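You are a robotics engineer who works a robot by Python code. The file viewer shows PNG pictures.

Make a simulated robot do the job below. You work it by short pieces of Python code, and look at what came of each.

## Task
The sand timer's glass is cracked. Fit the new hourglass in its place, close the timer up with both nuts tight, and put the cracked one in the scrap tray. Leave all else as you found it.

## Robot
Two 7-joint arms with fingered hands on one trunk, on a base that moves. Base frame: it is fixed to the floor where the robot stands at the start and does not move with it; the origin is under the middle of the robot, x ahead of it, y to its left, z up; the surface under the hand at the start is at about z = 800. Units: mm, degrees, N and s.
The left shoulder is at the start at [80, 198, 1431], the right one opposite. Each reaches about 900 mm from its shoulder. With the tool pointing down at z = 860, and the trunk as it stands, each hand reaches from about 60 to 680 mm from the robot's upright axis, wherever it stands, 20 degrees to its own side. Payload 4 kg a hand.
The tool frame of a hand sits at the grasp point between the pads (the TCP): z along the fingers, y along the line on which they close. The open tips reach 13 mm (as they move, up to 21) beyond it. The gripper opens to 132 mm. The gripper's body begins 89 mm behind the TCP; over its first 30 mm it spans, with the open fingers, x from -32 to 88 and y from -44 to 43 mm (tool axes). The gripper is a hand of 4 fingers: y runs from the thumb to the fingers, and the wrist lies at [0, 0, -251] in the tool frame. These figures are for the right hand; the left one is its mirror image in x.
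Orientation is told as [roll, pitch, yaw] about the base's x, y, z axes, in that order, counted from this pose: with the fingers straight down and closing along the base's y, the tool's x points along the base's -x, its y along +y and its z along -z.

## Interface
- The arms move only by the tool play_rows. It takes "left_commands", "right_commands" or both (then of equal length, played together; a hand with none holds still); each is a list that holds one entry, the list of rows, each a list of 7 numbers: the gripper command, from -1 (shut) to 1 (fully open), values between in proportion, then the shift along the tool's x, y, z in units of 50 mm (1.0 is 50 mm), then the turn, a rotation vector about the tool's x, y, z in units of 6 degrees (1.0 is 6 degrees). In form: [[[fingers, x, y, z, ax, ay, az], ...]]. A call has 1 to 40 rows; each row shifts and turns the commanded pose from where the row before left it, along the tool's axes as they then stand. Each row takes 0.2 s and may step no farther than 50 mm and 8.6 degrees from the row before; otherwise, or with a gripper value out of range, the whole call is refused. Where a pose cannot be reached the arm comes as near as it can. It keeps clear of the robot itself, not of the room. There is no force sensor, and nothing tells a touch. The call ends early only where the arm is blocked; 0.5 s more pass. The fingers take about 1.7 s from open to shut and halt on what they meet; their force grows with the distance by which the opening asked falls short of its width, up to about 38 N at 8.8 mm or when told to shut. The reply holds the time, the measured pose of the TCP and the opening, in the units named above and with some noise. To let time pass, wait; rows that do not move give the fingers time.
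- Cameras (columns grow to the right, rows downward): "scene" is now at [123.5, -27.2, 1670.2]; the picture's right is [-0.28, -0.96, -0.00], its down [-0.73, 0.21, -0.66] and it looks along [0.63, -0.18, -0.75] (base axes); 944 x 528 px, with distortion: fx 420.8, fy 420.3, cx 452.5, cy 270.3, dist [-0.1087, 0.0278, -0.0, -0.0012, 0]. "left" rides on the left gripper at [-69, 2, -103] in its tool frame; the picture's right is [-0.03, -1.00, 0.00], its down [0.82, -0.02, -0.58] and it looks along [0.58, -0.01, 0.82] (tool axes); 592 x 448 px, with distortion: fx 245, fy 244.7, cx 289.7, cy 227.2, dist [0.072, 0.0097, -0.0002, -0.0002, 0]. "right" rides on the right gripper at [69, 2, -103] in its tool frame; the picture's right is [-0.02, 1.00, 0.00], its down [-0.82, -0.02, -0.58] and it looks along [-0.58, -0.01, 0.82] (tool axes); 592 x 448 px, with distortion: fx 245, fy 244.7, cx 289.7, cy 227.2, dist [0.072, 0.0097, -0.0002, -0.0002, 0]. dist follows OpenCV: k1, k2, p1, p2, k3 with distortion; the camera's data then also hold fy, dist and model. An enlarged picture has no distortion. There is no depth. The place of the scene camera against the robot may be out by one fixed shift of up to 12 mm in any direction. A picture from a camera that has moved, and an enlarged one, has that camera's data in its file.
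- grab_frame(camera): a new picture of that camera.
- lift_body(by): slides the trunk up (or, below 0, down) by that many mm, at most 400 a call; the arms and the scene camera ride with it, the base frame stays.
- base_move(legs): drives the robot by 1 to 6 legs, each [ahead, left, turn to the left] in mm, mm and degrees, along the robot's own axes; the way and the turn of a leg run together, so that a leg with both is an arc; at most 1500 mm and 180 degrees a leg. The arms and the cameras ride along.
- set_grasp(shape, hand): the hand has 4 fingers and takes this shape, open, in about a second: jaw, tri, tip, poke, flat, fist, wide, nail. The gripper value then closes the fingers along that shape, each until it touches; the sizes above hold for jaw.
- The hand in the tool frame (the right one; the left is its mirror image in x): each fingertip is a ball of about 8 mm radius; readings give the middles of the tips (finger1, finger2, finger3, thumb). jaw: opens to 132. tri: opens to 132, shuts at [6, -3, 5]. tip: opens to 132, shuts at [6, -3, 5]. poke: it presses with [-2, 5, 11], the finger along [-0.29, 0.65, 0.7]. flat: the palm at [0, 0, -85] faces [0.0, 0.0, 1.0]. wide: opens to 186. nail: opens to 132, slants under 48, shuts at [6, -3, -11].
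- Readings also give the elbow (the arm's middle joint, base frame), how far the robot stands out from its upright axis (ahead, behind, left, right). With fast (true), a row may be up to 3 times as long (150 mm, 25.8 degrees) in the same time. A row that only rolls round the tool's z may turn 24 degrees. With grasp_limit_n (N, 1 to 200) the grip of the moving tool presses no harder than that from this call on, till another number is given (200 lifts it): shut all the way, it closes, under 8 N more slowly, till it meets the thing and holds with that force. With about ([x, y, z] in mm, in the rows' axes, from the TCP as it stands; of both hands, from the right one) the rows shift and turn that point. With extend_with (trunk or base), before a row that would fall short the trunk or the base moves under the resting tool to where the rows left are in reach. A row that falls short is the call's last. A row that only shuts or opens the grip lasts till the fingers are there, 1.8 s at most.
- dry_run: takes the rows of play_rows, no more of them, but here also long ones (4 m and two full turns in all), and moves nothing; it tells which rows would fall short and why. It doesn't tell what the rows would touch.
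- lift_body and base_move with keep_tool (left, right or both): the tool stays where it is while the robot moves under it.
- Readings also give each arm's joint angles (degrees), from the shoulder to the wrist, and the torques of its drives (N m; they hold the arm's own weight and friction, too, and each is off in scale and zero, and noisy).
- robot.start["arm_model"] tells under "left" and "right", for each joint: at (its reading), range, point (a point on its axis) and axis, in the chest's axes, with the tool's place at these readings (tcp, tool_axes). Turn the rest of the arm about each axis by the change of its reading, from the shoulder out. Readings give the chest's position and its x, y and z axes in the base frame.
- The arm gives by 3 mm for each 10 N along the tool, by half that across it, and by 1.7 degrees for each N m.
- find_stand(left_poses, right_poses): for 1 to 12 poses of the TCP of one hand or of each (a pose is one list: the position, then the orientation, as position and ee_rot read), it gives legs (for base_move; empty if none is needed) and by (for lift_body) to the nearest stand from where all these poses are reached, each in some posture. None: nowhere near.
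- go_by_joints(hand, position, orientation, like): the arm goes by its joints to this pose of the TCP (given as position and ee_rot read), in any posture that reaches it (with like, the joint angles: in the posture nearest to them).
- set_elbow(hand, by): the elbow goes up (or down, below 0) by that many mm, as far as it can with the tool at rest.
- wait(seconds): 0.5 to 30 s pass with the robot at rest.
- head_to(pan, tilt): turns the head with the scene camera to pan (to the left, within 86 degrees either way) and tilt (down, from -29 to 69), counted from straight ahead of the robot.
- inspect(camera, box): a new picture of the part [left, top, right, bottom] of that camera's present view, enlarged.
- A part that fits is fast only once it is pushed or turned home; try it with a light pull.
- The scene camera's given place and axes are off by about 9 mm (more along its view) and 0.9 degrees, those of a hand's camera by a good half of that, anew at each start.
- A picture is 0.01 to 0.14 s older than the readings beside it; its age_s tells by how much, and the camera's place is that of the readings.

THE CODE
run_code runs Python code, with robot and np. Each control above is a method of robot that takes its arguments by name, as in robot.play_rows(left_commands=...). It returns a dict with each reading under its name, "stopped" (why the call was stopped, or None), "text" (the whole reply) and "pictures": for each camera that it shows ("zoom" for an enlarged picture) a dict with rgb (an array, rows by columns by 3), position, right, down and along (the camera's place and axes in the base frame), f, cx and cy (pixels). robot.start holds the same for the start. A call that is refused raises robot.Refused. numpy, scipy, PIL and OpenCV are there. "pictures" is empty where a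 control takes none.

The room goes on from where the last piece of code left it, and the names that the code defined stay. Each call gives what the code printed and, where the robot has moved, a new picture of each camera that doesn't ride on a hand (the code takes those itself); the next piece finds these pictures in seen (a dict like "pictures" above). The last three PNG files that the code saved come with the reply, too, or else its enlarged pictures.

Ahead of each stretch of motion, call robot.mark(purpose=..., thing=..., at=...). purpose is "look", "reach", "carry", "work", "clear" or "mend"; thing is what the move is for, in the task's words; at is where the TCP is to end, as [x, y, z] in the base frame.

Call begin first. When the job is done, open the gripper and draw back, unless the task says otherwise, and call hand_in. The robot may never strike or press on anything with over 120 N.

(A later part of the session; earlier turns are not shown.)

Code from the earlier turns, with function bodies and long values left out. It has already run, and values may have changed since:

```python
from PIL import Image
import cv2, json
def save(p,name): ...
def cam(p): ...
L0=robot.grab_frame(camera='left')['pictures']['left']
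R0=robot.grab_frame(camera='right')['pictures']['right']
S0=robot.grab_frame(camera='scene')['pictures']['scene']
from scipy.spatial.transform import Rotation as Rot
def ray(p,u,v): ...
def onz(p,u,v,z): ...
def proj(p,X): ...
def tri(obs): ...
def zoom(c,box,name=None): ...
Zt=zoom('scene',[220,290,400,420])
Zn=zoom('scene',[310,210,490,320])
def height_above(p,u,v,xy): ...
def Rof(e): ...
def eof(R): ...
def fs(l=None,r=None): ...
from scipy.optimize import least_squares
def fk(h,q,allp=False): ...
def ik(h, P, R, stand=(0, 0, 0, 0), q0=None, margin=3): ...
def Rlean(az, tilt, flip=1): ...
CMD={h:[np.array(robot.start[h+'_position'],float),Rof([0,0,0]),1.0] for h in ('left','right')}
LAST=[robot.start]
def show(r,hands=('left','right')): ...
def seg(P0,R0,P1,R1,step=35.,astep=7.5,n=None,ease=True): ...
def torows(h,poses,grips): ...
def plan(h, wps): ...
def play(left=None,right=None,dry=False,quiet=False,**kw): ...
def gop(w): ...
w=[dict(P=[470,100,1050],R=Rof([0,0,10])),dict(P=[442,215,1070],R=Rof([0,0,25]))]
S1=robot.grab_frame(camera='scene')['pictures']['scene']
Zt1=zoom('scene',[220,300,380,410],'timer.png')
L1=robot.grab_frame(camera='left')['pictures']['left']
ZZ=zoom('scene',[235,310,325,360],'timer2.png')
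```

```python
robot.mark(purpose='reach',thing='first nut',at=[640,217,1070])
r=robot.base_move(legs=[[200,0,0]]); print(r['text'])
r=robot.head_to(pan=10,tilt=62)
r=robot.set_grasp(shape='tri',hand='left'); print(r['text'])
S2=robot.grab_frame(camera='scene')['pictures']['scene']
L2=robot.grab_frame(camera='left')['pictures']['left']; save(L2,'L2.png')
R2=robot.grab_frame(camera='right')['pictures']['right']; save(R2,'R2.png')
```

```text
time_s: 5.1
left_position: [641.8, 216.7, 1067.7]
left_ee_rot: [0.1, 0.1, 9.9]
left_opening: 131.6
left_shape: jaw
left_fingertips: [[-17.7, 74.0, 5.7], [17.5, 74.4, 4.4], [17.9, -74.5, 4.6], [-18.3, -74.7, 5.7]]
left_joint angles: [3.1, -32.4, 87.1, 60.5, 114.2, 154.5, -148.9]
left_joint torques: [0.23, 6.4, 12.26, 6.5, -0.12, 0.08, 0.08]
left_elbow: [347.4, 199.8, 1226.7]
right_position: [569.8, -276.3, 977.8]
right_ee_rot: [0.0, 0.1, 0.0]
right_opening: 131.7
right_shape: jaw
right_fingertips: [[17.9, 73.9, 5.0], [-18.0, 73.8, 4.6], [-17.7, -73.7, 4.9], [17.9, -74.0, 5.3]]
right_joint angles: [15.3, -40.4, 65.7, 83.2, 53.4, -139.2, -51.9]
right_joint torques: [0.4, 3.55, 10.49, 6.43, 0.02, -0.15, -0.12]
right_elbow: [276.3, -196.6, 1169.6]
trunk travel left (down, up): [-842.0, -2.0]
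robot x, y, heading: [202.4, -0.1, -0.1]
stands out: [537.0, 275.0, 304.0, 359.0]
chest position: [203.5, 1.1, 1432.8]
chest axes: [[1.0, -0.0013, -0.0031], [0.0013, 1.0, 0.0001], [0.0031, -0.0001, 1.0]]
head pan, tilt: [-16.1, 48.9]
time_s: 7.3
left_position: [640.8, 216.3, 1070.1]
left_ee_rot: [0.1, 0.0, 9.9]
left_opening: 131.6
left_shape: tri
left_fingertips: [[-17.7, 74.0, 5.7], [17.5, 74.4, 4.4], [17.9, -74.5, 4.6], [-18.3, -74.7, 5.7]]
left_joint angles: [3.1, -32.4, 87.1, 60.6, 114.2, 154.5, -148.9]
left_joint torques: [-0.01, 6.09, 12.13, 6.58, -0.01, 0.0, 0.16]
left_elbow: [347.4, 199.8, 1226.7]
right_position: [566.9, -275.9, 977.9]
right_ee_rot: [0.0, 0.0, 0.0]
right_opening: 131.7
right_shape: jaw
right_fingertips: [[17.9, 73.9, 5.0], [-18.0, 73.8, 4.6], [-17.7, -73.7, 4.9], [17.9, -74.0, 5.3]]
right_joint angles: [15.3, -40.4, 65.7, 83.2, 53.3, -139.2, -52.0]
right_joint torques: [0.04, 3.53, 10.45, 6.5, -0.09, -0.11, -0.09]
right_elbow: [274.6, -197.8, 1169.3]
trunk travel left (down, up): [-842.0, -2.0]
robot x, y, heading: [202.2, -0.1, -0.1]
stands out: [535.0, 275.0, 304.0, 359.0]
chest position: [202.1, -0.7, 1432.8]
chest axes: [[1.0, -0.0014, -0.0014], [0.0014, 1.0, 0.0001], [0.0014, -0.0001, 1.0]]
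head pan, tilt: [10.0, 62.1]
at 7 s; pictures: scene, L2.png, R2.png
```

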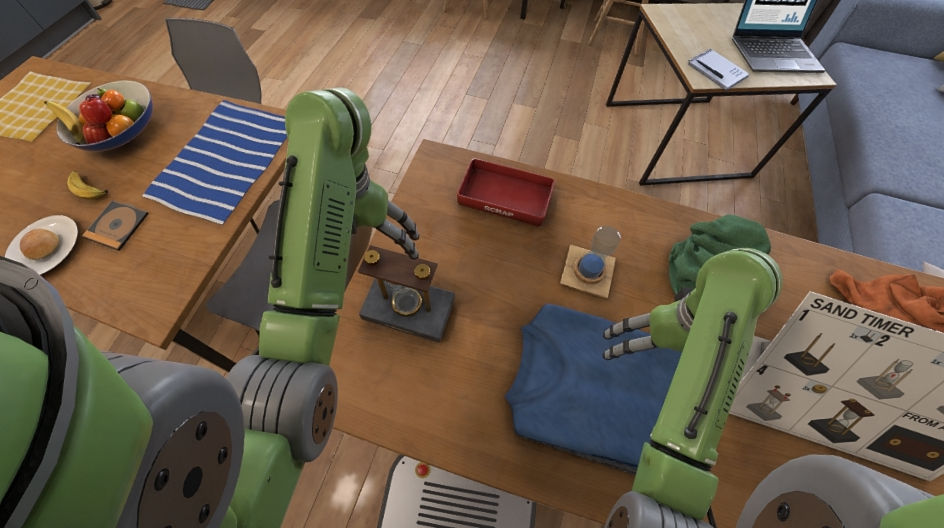

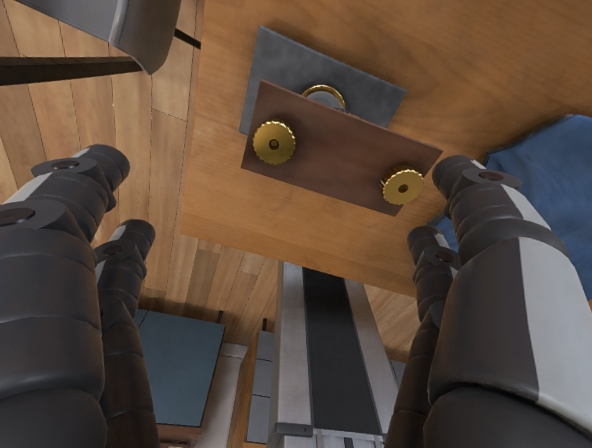

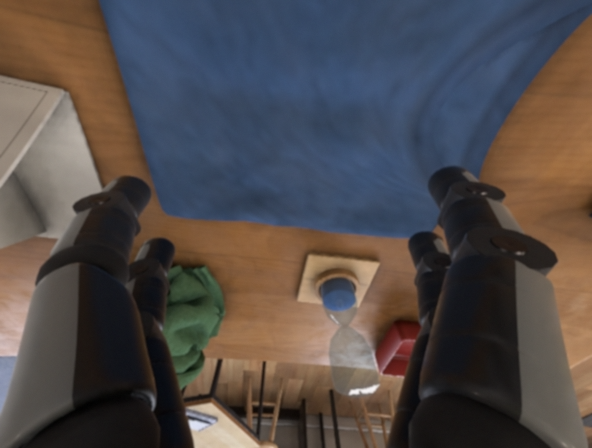

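```python
for i in range(4):
    r=robot.grab_frame(camera='left'); print(r.get('left_position'),r.get('left_ee_rot'),r['pictures']['left']['position'],r['pictures']['left']['along']*1000, r.get('time_s'))
print(r.keys())
ZL2=zoom('left',[230,60,450,226],'ZL2.png')
ZS2=zoom('scene',[330,235,480,345],'ZS2.png')
Zc=zoom('scene',[730,290,944,480],'card.png')
```

```text
None None [ 708.2  229.9 1171.9] [-566.3 -111.2 -816.7] None
None None [ 708.2  229.9 1171.9] [-566.3 -111.2 -816.7] None
None None [ 708.2  229.9 1171.9] [-566.3 -111.2 -816.7] None
None None [ 708.2  229.9 1171.9] [-566.3 -111.2 -816.7] None
dict_keys(['stopped', 'text', 'taken', 'pictures'])
at 7 s; pictures: ZL2.png, ZS2.png, card.png
```

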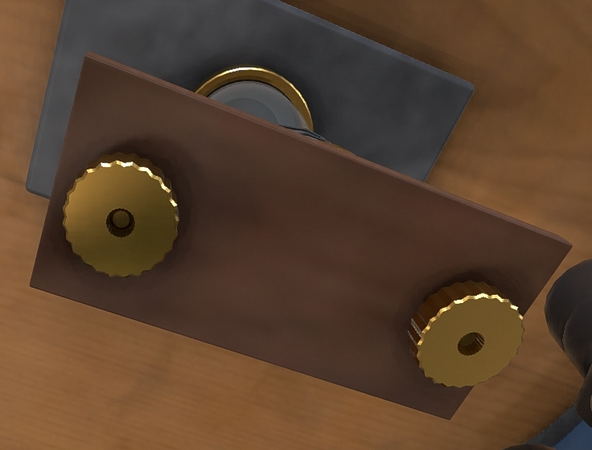

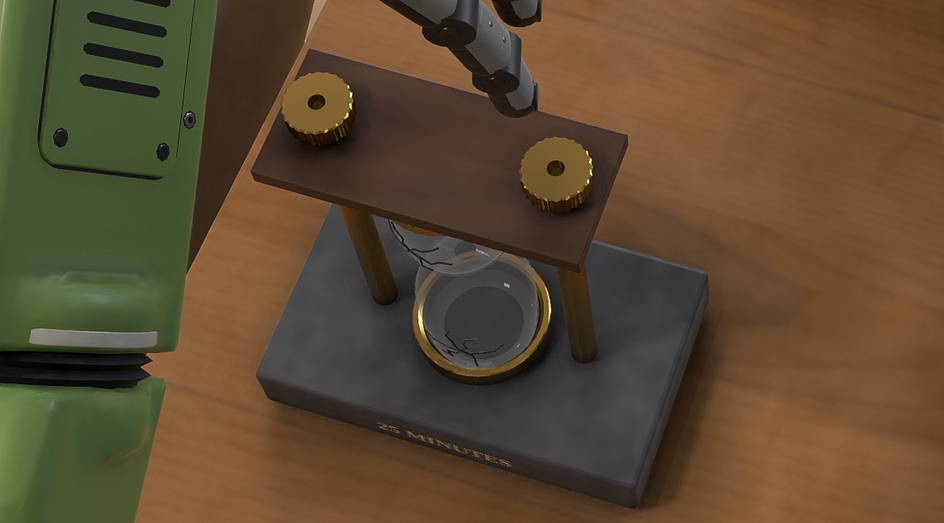

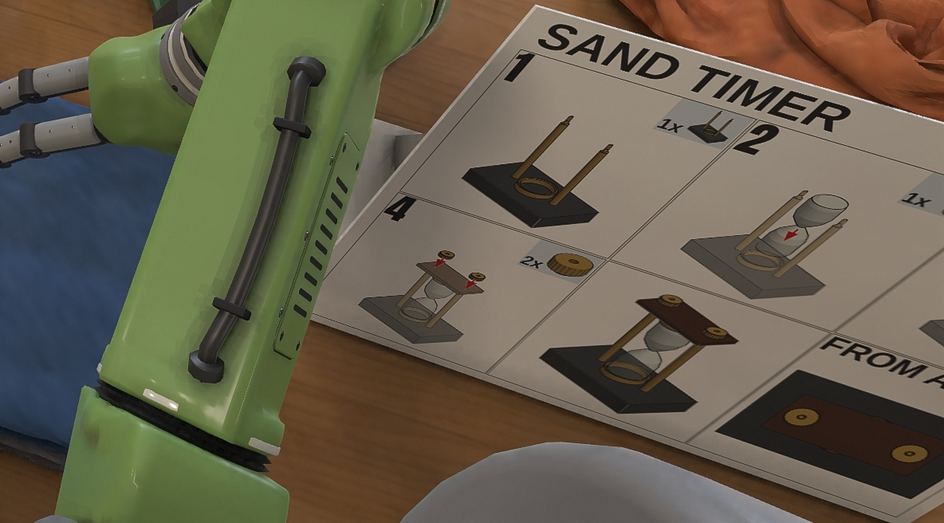

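```python
F={'n1':[(Zt1,261,139),(ZS2,316.5,102),(ZL2,120,222.5)],
   'n2':[(Zt1,495,109),(ZS2,555.5,168),(ZL2,470.5,344)],
   'pFL':[(Zt1,243,107),(ZS2,309,49),(ZL2,86,57)],
   'pFR':[(Zt1,552,70),(ZS2,628,135),(ZL2,572,246)],
   'pNR':[(Zt1,545,180),(ZS2,580,265),(ZL2,451,419)],
   'pNL':[(Zt1,219,220),(ZS2,251,172),(ZL2,30,286)]}
for k,o in F.items():
    print(k,'scene',tri(o[:2]),'all',tri(o),'S2+L',tri(o[1:]))
for z in (995,1000,1005,1010):
    a=onz(ZL2,120,222.5,z);b=onz(ZL2,470.5,344,z); print(z,a,b,np.linalg.norm(a-b))
    a=onz(ZS2,316.5,102,z);b=onz(ZS2,555.5,168,z); print('   s',a,b,np.linalg.norm(a-b))
ZLf=zoom('left',[20,120,200,300],'ZLf.png'); ZLg=zoom('left',[390,120,570,300],'ZLg.png')
r=LAST[0]
Pl=np.array([640.8,216.3,1070.1]);Rl=Rof([0.1,0,9.9])
tips=np.array([[-17.7, 74.0, 5.7], [17.5, 74.4, 4.4], [17.9, -74.5, 4.6], [-18.3, -74.7, 5.7]])
W=Pl+tips@Rl.T
def draw(p,name,pts,rad=None):
    im=np.ascontiguousarray(p['rgb']).copy()
    for X in np.atleast_2d(pts):
        u,v=proj(p,X); 
        if abs(u)>5000 or abs(v)>5000: continue
        cv2.drawMarker(im,(int(round(u)),int(round(v))),(0,255,0),cv2.MARKER_CROSS,10,1)
        if rad:
            o=np.array(p['position']);d=(X-o)/np.linalg.norm(X-o);a=np.cross(d,[0.3,0.2,1]);a/=np.linalg.norm(a);b=np.cross(d,a)
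            c=proj(p,[X+rad*(np.cos(t)*a+np.sin(t)*b) for t in np.linspace(0,2*np.pi,40)])
            cv2.polylines(im,[np.round(c).astype(np.int32)],True,(0,255,0),1)
    Image.fromarray(im).save(name)
draw(ZLf,'ZLf.png',W,8);draw(ZLg,'ZLg.png',W,8);draw(ZS2,'ZS2.png',W,8)
```

```text
n1 scene (array([656.6, 226.4, 986.6]), [1.49, 1.49]) all (array([653.9, 227.2, 989.9]), [0.51, 3.54, 4.04]) S2+L (array([653.8, 227.5, 990. ]), [3.79, 3.79])
n2 scene (array([642.4, 128.8, 989.9]), [1.86, 1.86]) all (array([639.2, 127.3, 995.5]), [2.42, 1.49, 0.96]) S2+L (array([639.7, 126.2, 995.5]), [0.24, 0.24])
pFL scene (array([687.6, 240.2, 972. ]), [1.22, 1.22]) all (array([688. , 242.6, 970.7]), [0.91, 3.22, 4.04]) S2+L (array([687.9, 243.2, 969.9]), [3.61, 3.61])
pFR scene (array([671. , 107.2, 971.3]), [2.17, 2.17]) all (array([666.7, 105. , 979.6]), [3.59, 1.1, 2.58]) S2+L (array([667.6, 103.4, 979.9]), [0.81, 0.81])
pNR scene (array([611.2, 113.7, 974.4]), [1.8, 1.8]) all (array([607.2, 112.3, 981.5]), [2.07, 1.85, 0.27]) S2+L (array([607.7, 111.5, 981.7]), [0.81, 0.81])
pNL scene (array([627.3, 246.1, 976.7]), [1.22, 1.22]) all (array([626.4, 248.8, 977.6]), [1.77, 4.21, 5.98]) S2+L (array([626.2, 249.7, 977.7]), [5.09, 5.09])
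995 [653.9 231.  995. ] [639.4 126.1 995. ] 105.87610728988207
   s [652.3 222.2 995. ] [640.2 126.1 995. ] 96.91617218709474
1000 [ 655.5  230.9 1000. ] [ 641.4  129.  1000. ] 102.88356610023023
   s [ 649.7  220.6 1000. ] [ 637.6  125.2 1000. ] 96.17983901442271
1005 [ 657.   230.9 1005. ] [ 643.3  132.  1005. ] 99.89102491057841
   s [ 647.1  219.  1005. ] [ 635.1  124.3 1005. ] 95.44350584175066
1010 [ 658.5  230.9 1010. ] [ 645.2  134.9 1010. ] 96.89848372092656
   s [ 644.5  217.4 1010. ] [ 632.6  123.5 1010. ] 94.70717266907863
at 7 s; pictures: ZLf.png, ZLg.png, ZS2.png
```

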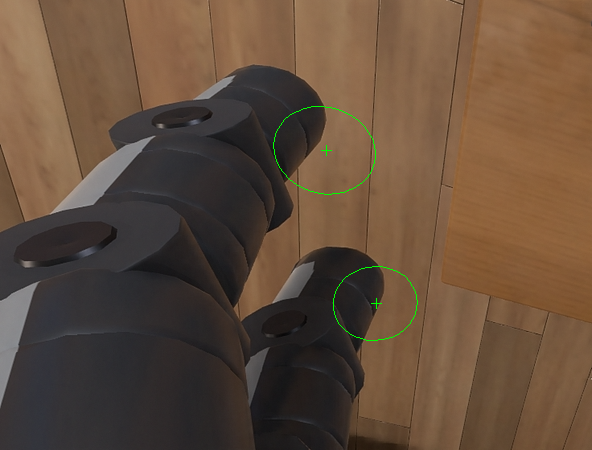

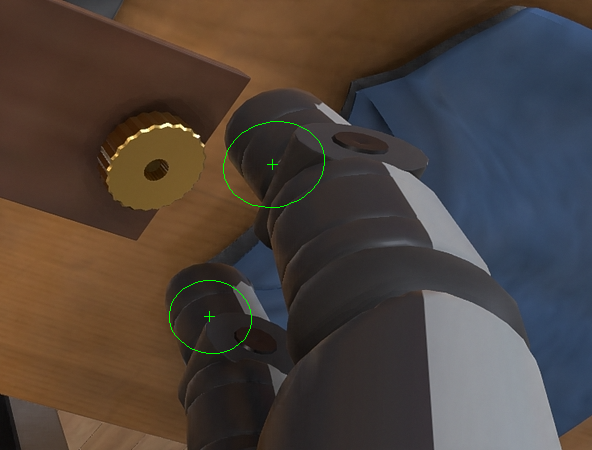

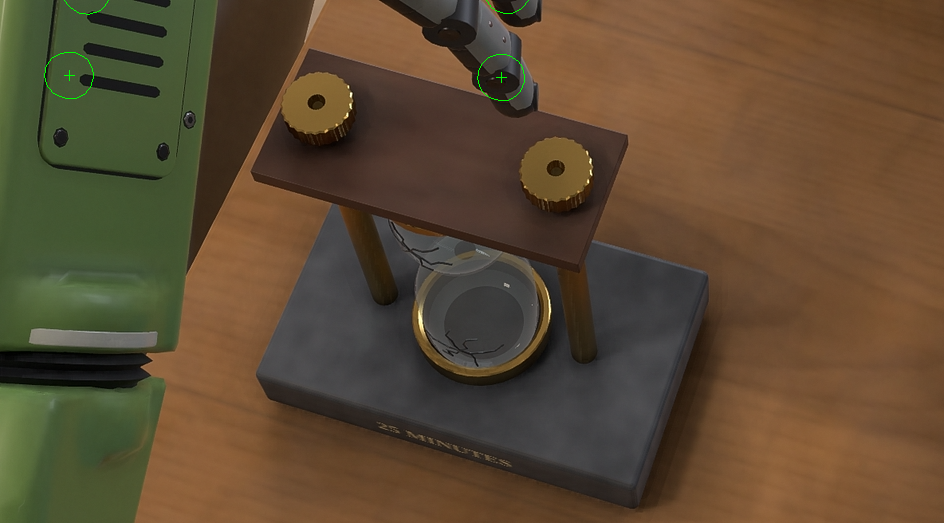

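```python
A=[]
for i in range(6):
    r=robot.wait(seconds=0.5); p=robot.grab_frame(camera='left')['pictures']['left']; s=robot.grab_frame(camera='scene')['pictures']['scene']
    P,Rr=fk('left',r['left_joint angles']); C=np.array(r['chest axes']).T
    print(r['left_position'],r['left_ee_rot'],'cam',p['position'],p['along']*1000,'fk',C@P+r['chest position'],r['chest position'],s['position'],r['left_joint angles'],r['robot x, y, heading'])
```

```text
[640.8, 216.3, 1070.1] [0.1, 0.0, 9.9] cam [ 708.1  229.9 1171.9] [-566.3 -111.2 -816.7] fk [ 638.7  216.8 1070.1] [202.0, -0.7, 1432.8] [ 306.7   12.8 1653.1] [3.1, -32.4, 87.1, 60.6, 114.2, 154.5, -148.9] [202.2, -0.1, -0.1]
[640.7, 216.3, 1070.2] [0.1, 0.0, 9.9] cam [ 708.   230.  1171.9] [-566.2 -111.2 -816.7] fk [ 638.6  216.8 1070.1] [201.9, -0.7, 1432.8] [ 306.6   12.8 1653.1] [3.1, -32.4, 87.1, 60.6, 114.2, 154.5, -148.9] [202.2, -0.1, -0.1]
[640.8, 216.3, 1070.2] [0.1, 0.0, 9.9] cam [ 708.1  230.  1171.9] [-566.2 -111.2 -816.7] fk [ 638.7  216.8 1070.1] [202.0, -0.7, 1432.8] [ 306.7   12.8 1653.1] [3.1, -32.4, 87.1, 60.6, 114.2, 154.5, -148.9] [202.2, -0.1, -0.1]
[640.8, 216.3, 1070.2] [0.1, 0.0, 9.9] cam [ 708.1  230.  1171.9] [-566.2 -111.2 -816.7] fk [ 638.7  216.8 1070.1] [202.0, -0.7, 1432.8] [ 306.7   12.8 1653.1] [3.1, -32.4, 87.1, 60.6, 114.2, 154.5, -148.9] [202.2, -0.1, -0.1]
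[640.8, 216.3, 1070.2] [0.1, 0.0, 9.9] cam [ 708.1  230.  1171.9] [-566.2 -111.2 -816.7] fk [ 638.7  216.8 1070.1] [202.0, -0.7, 1432.8] [ 306.7   12.8 1653.1] [3.1, -32.4, 87.1, 60.6, 114.2, 154.5, -148.9] [202.2, -0.1, -0.1]
[640.7, 216.3, 1070.1] [0.1, 0.0, 9.9] cam [ 708.1  230.  1171.9] [-566.2 -111.1 -816.7] fk [ 638.7  216.8 1070.1] [202.0, -0.7, 1432.8] [ 306.7   12.8 1653.1] [3.1, -32.4, 87.1, 60.6, 114.2, 154.5, -148.9] [202.2, -0.1, -0.1]
at 10 s; pictures: scene
```

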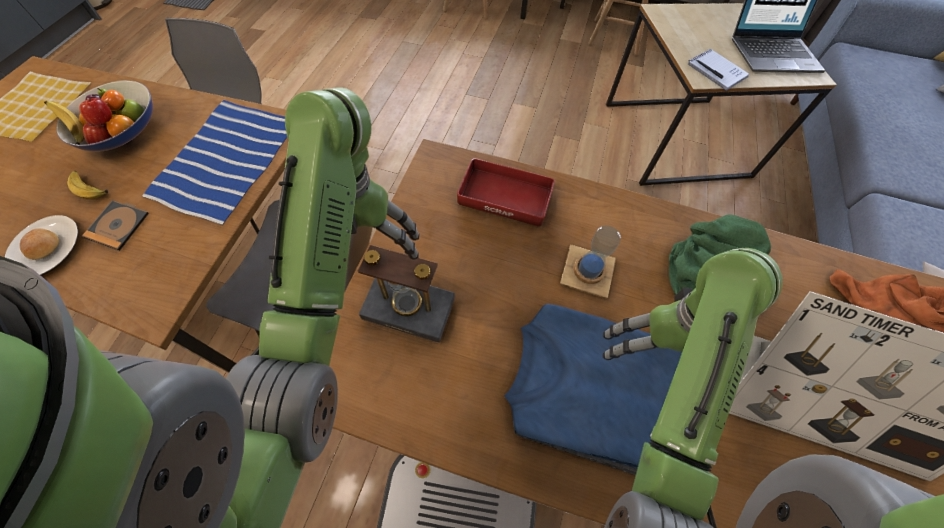

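```python
def crop(c,u,v,hw):
    return zoom(c,[u-hw*592/448,v-hw,u+hw*592/448,v+hw])
def mosaic(ps,name,ncol=2):
    ims=[p['rgb'] if isinstance(p,dict) else p for p in ps]
    h=max(i.shape[0] for i in ims);w=max(i.shape[1] for i in ims)
    nr=(len(ims)+ncol-1)//ncol
    M=np.zeros((nr*h,ncol*w,3),np.uint8)
    for k,i in enumerate(ims): M[(k//ncol)*h:(k//ncol)*h+i.shape[0],(k%ncol)*w:(k%ncol)*w+i.shape[1]]=i
    Image.fromarray(M).save(name); return h,w
def gam(im,g=0.6): return (255*(im/255.)**g).astype(np.uint8)
TL=[crop('left',*uv,38) for uv in [(108,165),(455,176),(135,236),(427,243)]]
print(mosaic([gam(p['rgb']) for p in TL],'TL.png'),[(p['f'],p['cx'],p['cy']) for p in TL])
TR=[crop('right',*uv,38) for uv in [(130,196),(450,187),(157,254),(426,248)]]
print(mosaic([gam(p['rgb']) for p in TR],'TR.png'))
```

```text
(450, 592) [(1484.6, 1341.6, 588.3), (1480.0, -660.5, 525.8), (1472.4, 1191.2, 173.1), (1467.9, -501.2, 131.7)]
(450, 592)
at 10 s; pictures: TL.png, TR.png
```

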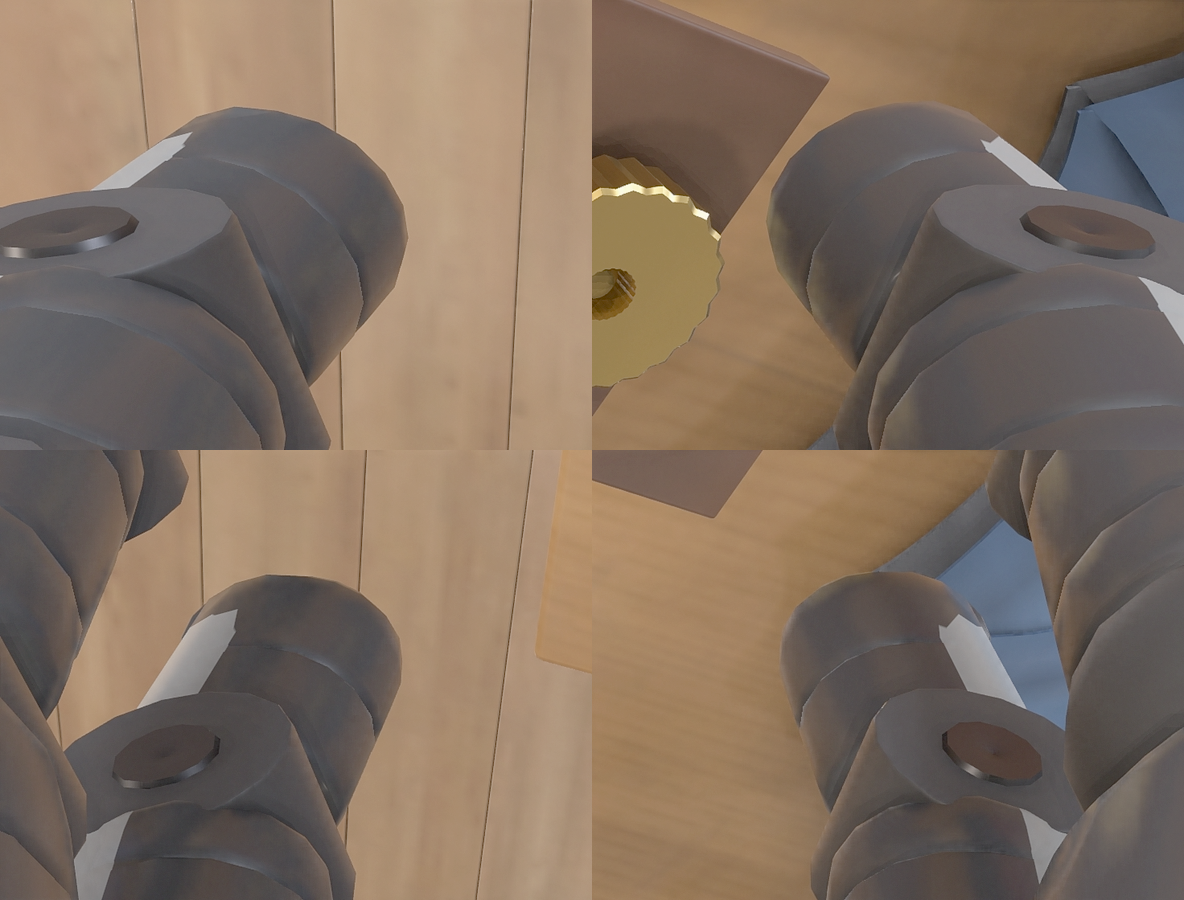

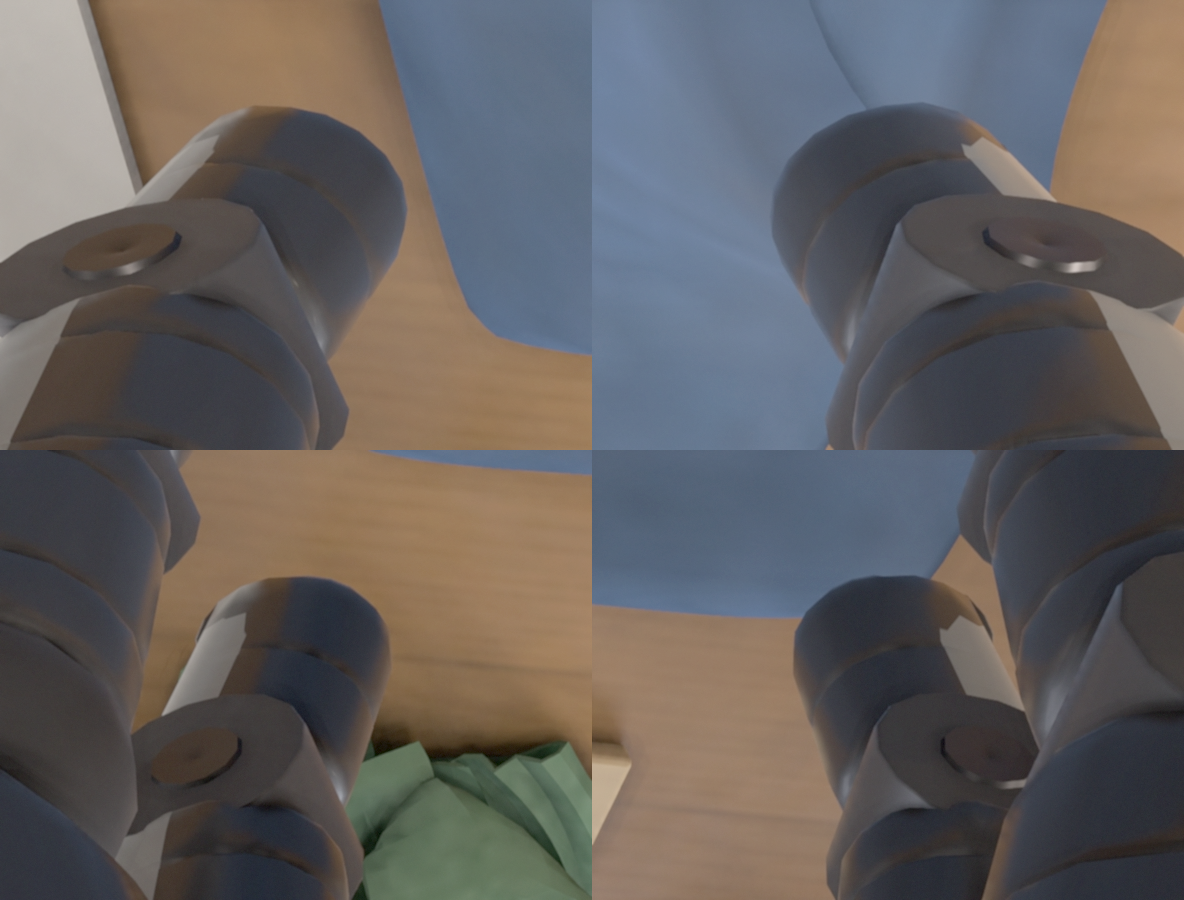

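```python
silL=[[(196,119),(236,107),(280,111),(322,122),(360,145),(386,175),(402,203),(407,238),(398,273)],
[(770,190),(768,222),(777,262),(790,160),(822,128),(860,110),(905,103),(945,106),(975,118)],
[(205,603),(232,583),(270,575),(310,577),(345,586),(375,607),(395,630),(401,660),(398,690)],
[(781,660),(784,625),(805,598),(835,579),(880,572),(920,575),(950,588),(975,610)]]
silR=[[(220,117),(257,105),(297,109),(333,119),(365,137),(390,163),(402,185),(406,212),(400,248)],
[(772,205),(778,178),(795,152),(820,131),(848,115),(885,105),(920,102),(955,110),(778,250)],
[(215,604),(243,583),(280,577),(312,577),(345,586),(370,606),(384,625),(390,655),(387,690)],
[(794,665),(796,632),(812,608),(838,585),(875,576),(915,576),(945,585),(970,602)]]
off=[(0,0),(592,0),(0,450),(592,450)]
MOUNT={'left':(np.array([-69,2,-103.]),np.array([[-0.03,-1,0],[0.82,-0.02,-0.58],[0.58,-0.01,0.82]])),
       'right':(np.array([69,2,-103.]),None)}
def axes(p): return np.stack([p['right'],p['down'],p['along']],1).astype(float)
# nominal mounts from start pictures
for h,p in (('left',L2),('right',R2)):
    e=LAST[0][h+'_ee_rot'] if False else ([0.1,0,9.9] if h=='left' else [0,0,0])
    Rc=Rof(e).T@axes(p); U,_,Vt=np.linalg.svd(Rc); MOUNT[h]=(MOUNT[h][0],U@Vt); print(h,np.round(U@Vt,4).T.tolist())
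def dcam(p,u,v):
    o,d=ray(p,u,v); d=np.linalg.solve(axes(p),d); return d/np.linalg.norm(d)
tipn={'left':np.array([[-18,74.2,5.2],[-18,-74.2,5.2],[18,74.2,5.2],[18,-74.2,5.2]]),'right':np.array([[18,-74,5],[18,74,5],[-18,-74,5],[-18,74,5.]])}
sil={'left':[[dcam(TL[k],u-off[k][0],v-off[k][1]) for u,v in silL[k]] for k in range(4)],
     'right':[[dcam(TR[k],u-off[k][0],v-off[k][1]) for u,v in silR[k]] for k in range(4)]}
def mount(h,x): 
    t,R=MOUNT[h]; return t+R@x[:3], R@Rot.from_rotvec(np.radians(x[3:6])).as_matrix()
def tipres(h,x,sh):
    t,R=mount(h,x); out=[]
    for k in range(4):
        c=tipn[h][k]+[0,np.sign(tipn[h][k][1])*sh[1],sh[2]]
        for d in sil[h][k]: out.append((np.linalg.norm(np.cross(R@d,c-t))-sh[0])/0.5)
    return out
def f(x): return np.r_[tipres('left',x[:6],x[12:]),tipres('right',x[6:12],x[12:]),x[:3]/3.5,x[3:6]/.35,x[6:9]/3.5,x[9:12]/.35,(x[12]-8.5)/1,x[13]/1,x[14]/1.5]
s=least_squares(f,np.r_[np.zeros(12),8.5,0,0]); np.set_printoptions(precision=2,suppress=True); print(s.x,np.std(s.fun))
for h,x in (('left',s.x[:6]),('right',s.x[6:12])): print(h,mount(h,x)[0])
XM={'left':s.x[:6].copy(),'right':s.x[6:12].copy()}
def corr(p,x):
    A=axes(p); q=dict(p); q['position']=np.array(p['position'])+A@x[:3]; A=A@Rot.from_rotvec(np.radians(x[3:6])).as_matrix()
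    q['right'],q['down'],q['along']=A.T; return q
Z=corr(ZL2,XM['left'])
for z in (990,995,1000,1005):
    a=onz(Z,120,222.5,z);b=onz(Z,470.5,344,z); print(z,a,b,np.linalg.norm(a-b))
print(onz(corr(L2,XM['left']),181,232,800),onz(corr(L1,XM['left']),171,118,800),tri([(corr(L2,XM['left']),181,232),(corr(L1,XM['left']),171,118)]))
```

```text
left [[-0.0237, -0.9997, 0.0001], [0.8165, -0.0194, -0.5771], [0.5769, -0.0136, 0.8167]]
right [[-0.0261, 0.9997, 0.0006], [-0.8181, -0.021, -0.5746], [-0.5744, -0.0155, 0.8184]]
[ 3.48  4.14  9.73  0.08  0.15 -0.13  0.39 -1.99  0.53 -0.02 -0.13  0.22
  8.24 -0.79 -1.31] 0.4931808629600831
left [-60.09  -1.69 -97.44]
right [  70.31    2.43 -101.43]
990 [646.26 225.53 990.  ] [632.14 120.97 990.  ] 105.50837118901308
995 [647.78 225.51 995.  ] [634.06 123.91 995.  ] 102.51666224690342
1000 [ 649.31  225.49 1000.  ] [ 635.99  126.86 1000.  ] 99.52495330479378
1005 [ 650.83  225.46 1005.  ] [ 637.91  129.8  1005.  ] 96.53324436268416
[396.89 366.57 800.  ] [392.43 368.04 800.  ] (array([390.22, 370.34, 792.19]), [0.7, 0.7])
at 10 s; pictures: none, as the robot has not moved
```

```python
ZSn=zoom('scene',[525,215,675,305],'ZSn.png')
ZSt=zoom('scene',[435,145,585,235],'ZSt.png')
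ZRn=zoom('right',[255,245,455,400],'ZRn.png')
```

```text
at 10 s; pictures: ZSn.png, ZSt.png, ZRn.png
```

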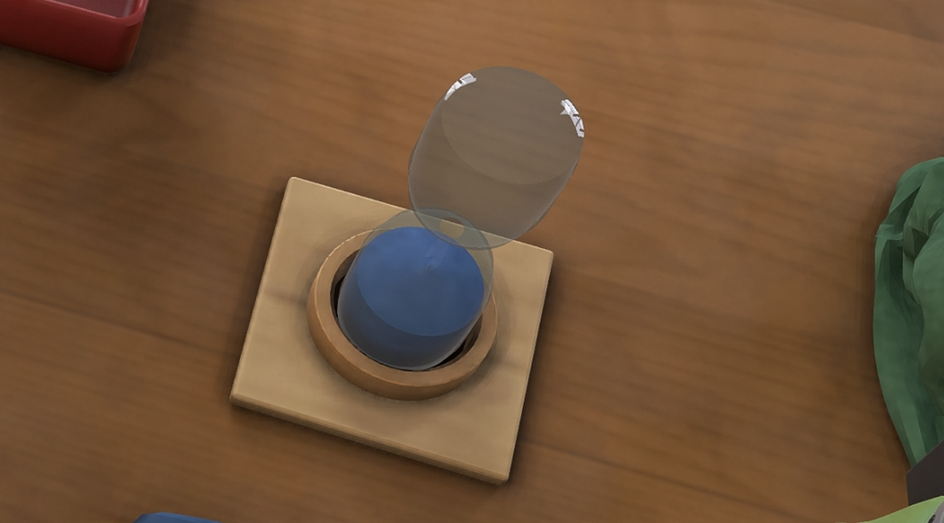

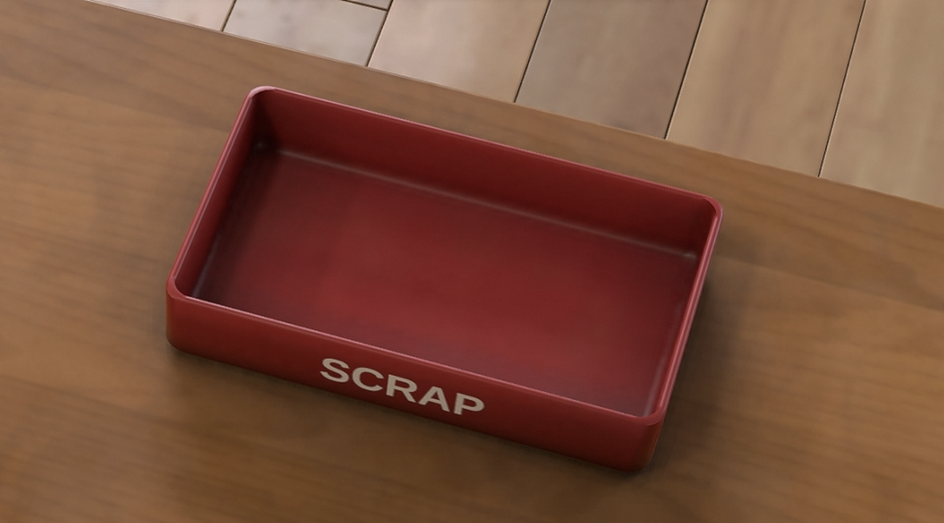

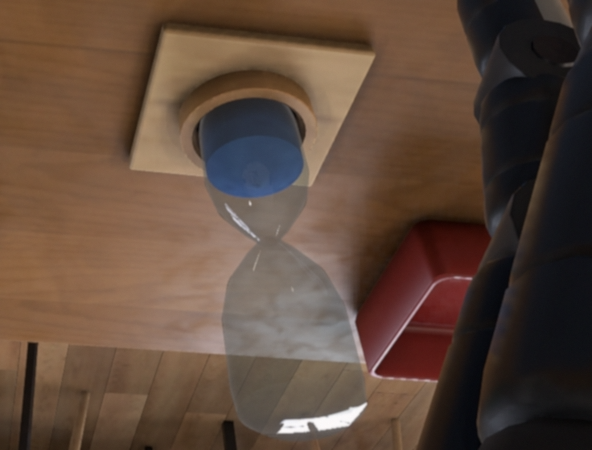

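```python
def repose(z,p):
    q=dict(z); 
    for k in ('position','right','down','along'): q[k]=p[k]
    return q
ZR0=repose(zoom('right',[280,310,440,448]),R0); ZL0=repose(zoom('left',[100,0,300,150]),L0)
# views: name -> (camera, pose group)
V={'Zt1':(Zt1,'scene','s1'),'S1':(S1,'scene','s1'),'Zn':(Zn,'scene','s0'),'Zt':(Zt,'scene','s0'),'S0':(S0,'scene','s0'),'ZS2':(ZS2,'scene','s2'),'ZSn':(ZSn,'scene','s2'),'ZSt':(ZSt,'scene','s2'),'S2':(S2,'scene','s2'),
   'ZL2':(ZL2,'left','l2'),'L2':(L2,'left','l2'),'L1':(L1,'left','l1'),'ZL0':(ZL0,'left','l0'),'ZR0':(ZR0,'right','r0'),'ZRn':(ZRn,'right','r2')}
OBS={'n1':[('Zt1',261,139),('ZS2',316.5,102),('ZL2',120,222.5)],
   'n2':[('Zt1',495,109),('ZS2',555.5,168),('ZL2',470.5,344)],
   'pFL':[('Zt1',243,107),('ZS2',309,49),('ZL2',86,57)],
   'pFR':[('Zt1',552,70),('ZS2',628,135),('ZL2',572,246)],
   'pNR':[('Zt1',545,180),('ZS2',580,265),('ZL2',451,419)],
   'pNL':[('Zt1',219,220),('ZS2',251,172),('ZL2',30,286)],
   'bFR':[('Zt1',683,207),('ZS2',708,273),('ZL2',474,88)],
   'bNR':[('Zt1',680,403),('ZS2',638,489),('ZL0',335,50)],
   'bNL':[('Zt',279,419),('ZS2',257,375),('ZL2',26,190)],
   'bNRb':[('Zt1',690,425),('ZS2',636,508)],
   'sNL':[('Zn',619,447),('ZSn',230,399),('ZR0',305,94),('ZRn',375,53)],
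   'sNR':[('Zn',818,430),('ZSn',508,478),('ZR0',119,74),('ZRn',163,28)],
   'sFR':[('Zn',793,282),('ZSn',553,252),('ZR0',89,175),('ZRn',130,169)],
   'sFL':[('Zn',606,297),('ZSn',291,177),('ZRn',310,186)],
   'neck':[('Zn',706,272),('ZSn',452,229),('ZR0',208,277),('ZRn',269,240)],
   'tc':[('L1',171,118),('L2',181,232)],
   'tfl':[('S0',273,235),('S2',423,139)],
   'trFR':[('Zn',455,89),('ZSt',719,203),('ZRn',374,375)],
   'trFL':[('Zn',102,119),('ZSt',256,89)],
   'trNR':[('Zn',465,232),('ZSt',657,421),('ZRn',440,279)],
}
SAME=[['n1','n2'],['pFL','pFR','pNR','pNL'],['bFR','bNR','bNL'],['sNL','sNR','sFR','sFL'],['tc','tfl','bNRb'],['trFR','trFL','trNR']]
def BA(verbose=True):
    names=list(OBS); groups=sorted({V[v][2] for o in OBS.values() for v,_,_ in o})
    D={k:[dcam(V[v][0],u,w) for v,u,w in o] for k,o in OBS.items()}
    X0=np.concatenate([tri([(V[v][0],u,w) for v,u,w in OBS[k]])[0] for k in names])
    ng=len(groups)
    def unpack(x): return {'left':x[:6],'right':x[6:12],'scene':x[12:18]},x[18:21],x[21:24],dict(zip(groups,x[24:24+6*ng].reshape(-1,6))),dict(zip(names,x[24+6*ng:].reshape(-1,3)))
    def f(x):
        M,sh,shift,G,X=unpack(x); out=[]; C={}
        for v,(p,c,g) in V.items():
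            if g not in G: continue
            A=axes(p); m=M[c]+G[g]
            C[v]=(np.array(p['position'])+A@m[:3]+(shift if c=='scene' else 0),A@Rot.from_rotvec(np.radians(m[3:])).as_matrix())
        for k in names:
            for (v,u,w),d in zip(OBS[k],D[k]):
                o,A=C[v]; y=A.T@(X[k]-o); out+=list((y[:2]/y[2]-d[:2]/d[2])*V[v][0]['f']/1.5)
        for s_ in SAME:
            z=np.array([X[k][2] for k in s_]); out+=list((z-z.mean())/0.3)
        out+=[(X['tc'][2]-800)/4]
        out+=list(np.array(tipres('left',M['left'],sh))/2)+list(np.array(tipres('right',M['right'],sh))/2)
        for c,s1,s2 in (('left',4,.4),('right',4,.4),('scene',6,.6)): out+=list(M[c][:3]/s1)+list(M[c][3:]/s2)
        out+=list(shift/4)+[(sh[0]-8.5),sh[1],sh[2]/1.5]
        for g in groups: out+=list(G[g][:3]/1.0)+list(G[g][3:]/0.07)
        return np.array(out)
    x0=np.r_[XM['left'],XM['right'],np.zeros(6),8.3,0,0,np.zeros(3+6*ng),X0]
    s=least_squares(f,x0,loss='soft_l1'); M,sh,shift,G,X=unpack(s.x)
    sd=np.sqrt(np.diag(np.linalg.inv(s.jac.T@s.jac))); _,_,_,_,SX=unpack(sd)
    if verbose:
        print(M,sh,shift,'cost',s.cost,len(s.fun)); print(G)
        for k in names: print(k,X[k],SX[k])
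    return M,shift,G,X
M,SH,G,X=BA()
print(np.linalg.norm(X['n1']-X['n2']))
```

```text
{'left': array([ 3.59,  3.32,  9.98, -0.14,  0.12, -0.16]), 'right': array([ 0.74, -2.47,  0.82, -0.07, -0.24,  0.17]), 'scene': array([ 3.87, -2.41,  2.87,  0.34, -0.62,  0.23])} [ 8.27 -0.63 -0.67] [-3.04  0.01 -1.08] cost 21.37823646236622 282
{'l0': array([ 0.16, -0.07, -0.01,  0.  ,  0.  ,  0.  ]), 'l1': array([ 0.07, -0.16, -0.04,  0.  ,  0.  ,  0.  ]), 'l2': array([-0.07,  0.29,  0.04, -0.01, -0.  , -0.01]), 'r0': array([ 0.7 , -0.17, -0.08,  0.01,  0.02, -0.02]), 'r2': array([-0.44,  0.34,  0.17, -0.02, -0.02,  0.02]), 's0': array([ 0.26,  0.16, -0.33, -0.  ,  0.01, -0.03]), 's1': array([ 0.22, -0.16,  0.07,  0.03,  0.02, -0.01]), 's2': array([-0.41, -0.06,  0.34, -0.02, -0.04,  0.05])}
n1 [ 650.63  225.49 1005.49] [1.07 1.   2.14]
n2 [ 637.97  130.4  1005.59] [1.05 0.94 2.12]
pFL [681.1  239.14 991.05] [1.11 1.07 2.15]
pFR [663.82 108.81 991.05] [1.05 0.96 2.13]
pNR [607.22 115.72 990.94] [1.1  0.96 2.13]
pNL [624.57 246.61 991.05] [1.12 1.07 2.14]
bFR [685.74  82.79 830.32] [1.52 1.02 2.77]
bNR [578.6   95.37 830.3 ] [1.31 0.99 2.79]
bNL [602.75 272.89 830.32] [1.49 1.47 2.78]
bNRb [580.59  96.99 800.15] [2.   1.14 3.34]
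sNL [ 760.71 -145.7   802.82] [2.39 1.4  3.56]
sNR [ 742.09 -254.04  802.69] [2.53 1.61 3.59]
sFR [ 849.75 -272.32  802.82] [2.95 1.87 3.59]
sFL [ 868.6  -164.91  802.79] [2.89 1.6  3.59]
neck [ 804.05 -209.29  880.44] [2.45 1.44 3.08]
tc [392.56 367.42 800.14] [3.13 2.7  3.32]
tfl [1151.79  253.69  800.15] [6.82 3.96 3.34]
trFR [1031.31 -109.43  837.83] [4.08 1.84 3.93]
trFL [1064.94  101.18  837.86] [4.11 1.9  3.93]
trNR [910.91 -91.42 837.87] [3.23 1.55 3.91]
95.92697573645899
at 10 s; pictures: 082_zoom.png, 083_zoom.png
```

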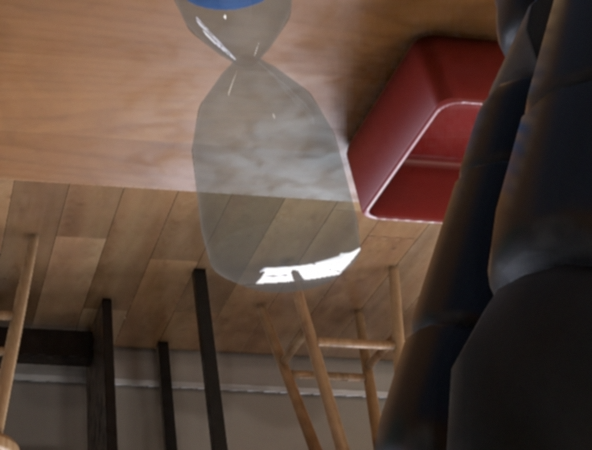

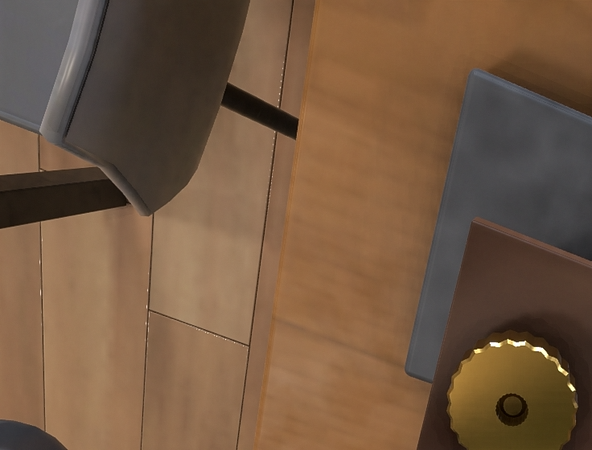

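```python
def cc(p,c,g=None):
    q=corr(p,M[c]+(G[g] if g in G else 0))
    if c=='scene': q['position']=q['position']+SH
    return q
def circ(c,r,n=60): return np.array([np.array(c)+[r*np.cos(t),r*np.sin(t),0] for t in np.linspace(0,2*np.pi,n)])
def over(p,curves,scale=1,g=0.7):
    im=np.ascontiguousarray(gam(p['rgb'],g)); cols=[(0,255,0),(255,0,255),(0,200,255),(255,60,60)]
    for i,cv in enumerate(curves):
        c=np.atleast_2d(proj(p,cv))
        if len(c)==1: cv2.drawMarker(im,tuple(int(round(a)) for a in c[0]),cols[i%4],cv2.MARKER_CROSS,9,1)
        else:
            for a in c: cv2.circle(im,tuple(int(round(b)) for b in a),1,cols[i%4],-1)
    return im
za=cc(crop('left',404,186,38),'left','l2'); zb=cc(zoom('scene',[350,240,440,290]),'scene','s2'); zc=cc(ZZ,'scene','s1')
def nutc(n): return [circ(n,13.25,30),circ(n-[0,0,10],13.25,30),circ(n-[0,0,14],13.25,30),[n]]
Image.fromarray(over(za,nutc(X['n2']))).save('a.png')
Image.fromarray(over(zb,nutc(X['n2'])+nutc(X['n1']))).save('b.png')
Image.fromarray(over(zc,nutc(X['n2'])+nutc(X['n1']))).save('c.png')
```

```text
at 10 s; pictures: a.png, b.png, c.png
```

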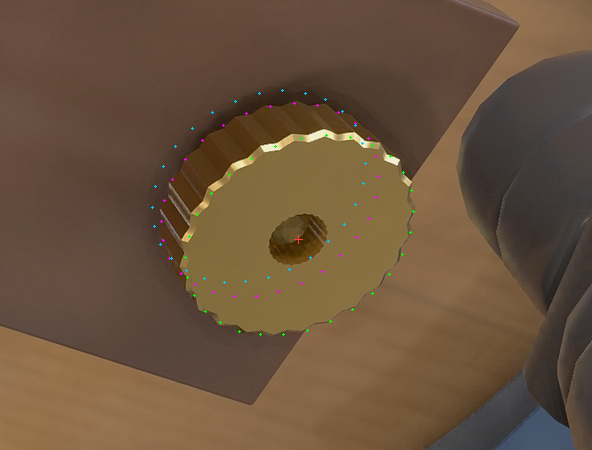

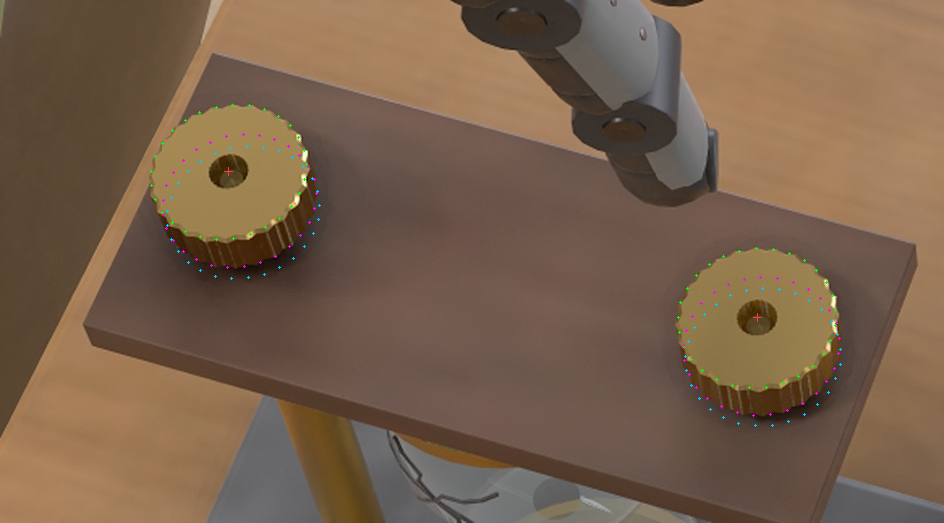

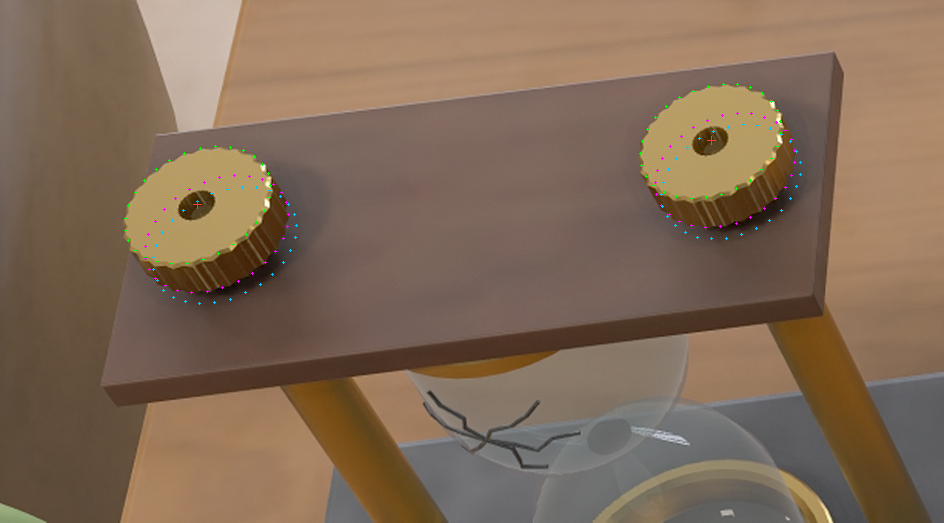

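```python
CMD['left']=[np.array([640.8,216.3,1070.1]),Rof([0,0,9.9]),1.0]
CMD['right']=[np.array([567.5,-276,978.5]),Rof([0,0,0]),1.0]
robot.mark(purpose='reach',thing='first nut',at=[650.6,225.5,1035])
r=play(left=[dict(P=[650.6,225.5,1035],R=Rof([0,0,-5]),g=gop(46),n=6)])
L3=robot.grab_frame(camera='left')['pictures']['left']; save(L3,'L3.png')
ZL3=zoom('left',[190,100,390,251],'ZL3.png')
ZS3=zoom('scene',[330,215,480,305],'ZS3.png')
```

```text
t 12.8 stopped None
left [651.2, 226.3, 1033.0] [0.1, 0.0, -5.0] open 46.8 | cmd [ 650.6  225.5 1035. ] [ 0.  0. -5.]
   q [4.5, -29.8, 81.7, 58.7, 123.7, 142.8, -155.6] tq [-0.26, 6.91, 12.56, 7.06, 0.12, -0.1, 0.2]
   tips [[-17.8, 31.1, 5.0], [17.9, 30.8, 4.3], [17.9, -31.2, 5.0], [-17.3, -30.1, 5.3]]
at 13 s; pictures: scene, L3.png, ZL3.png, ZS3.png
```

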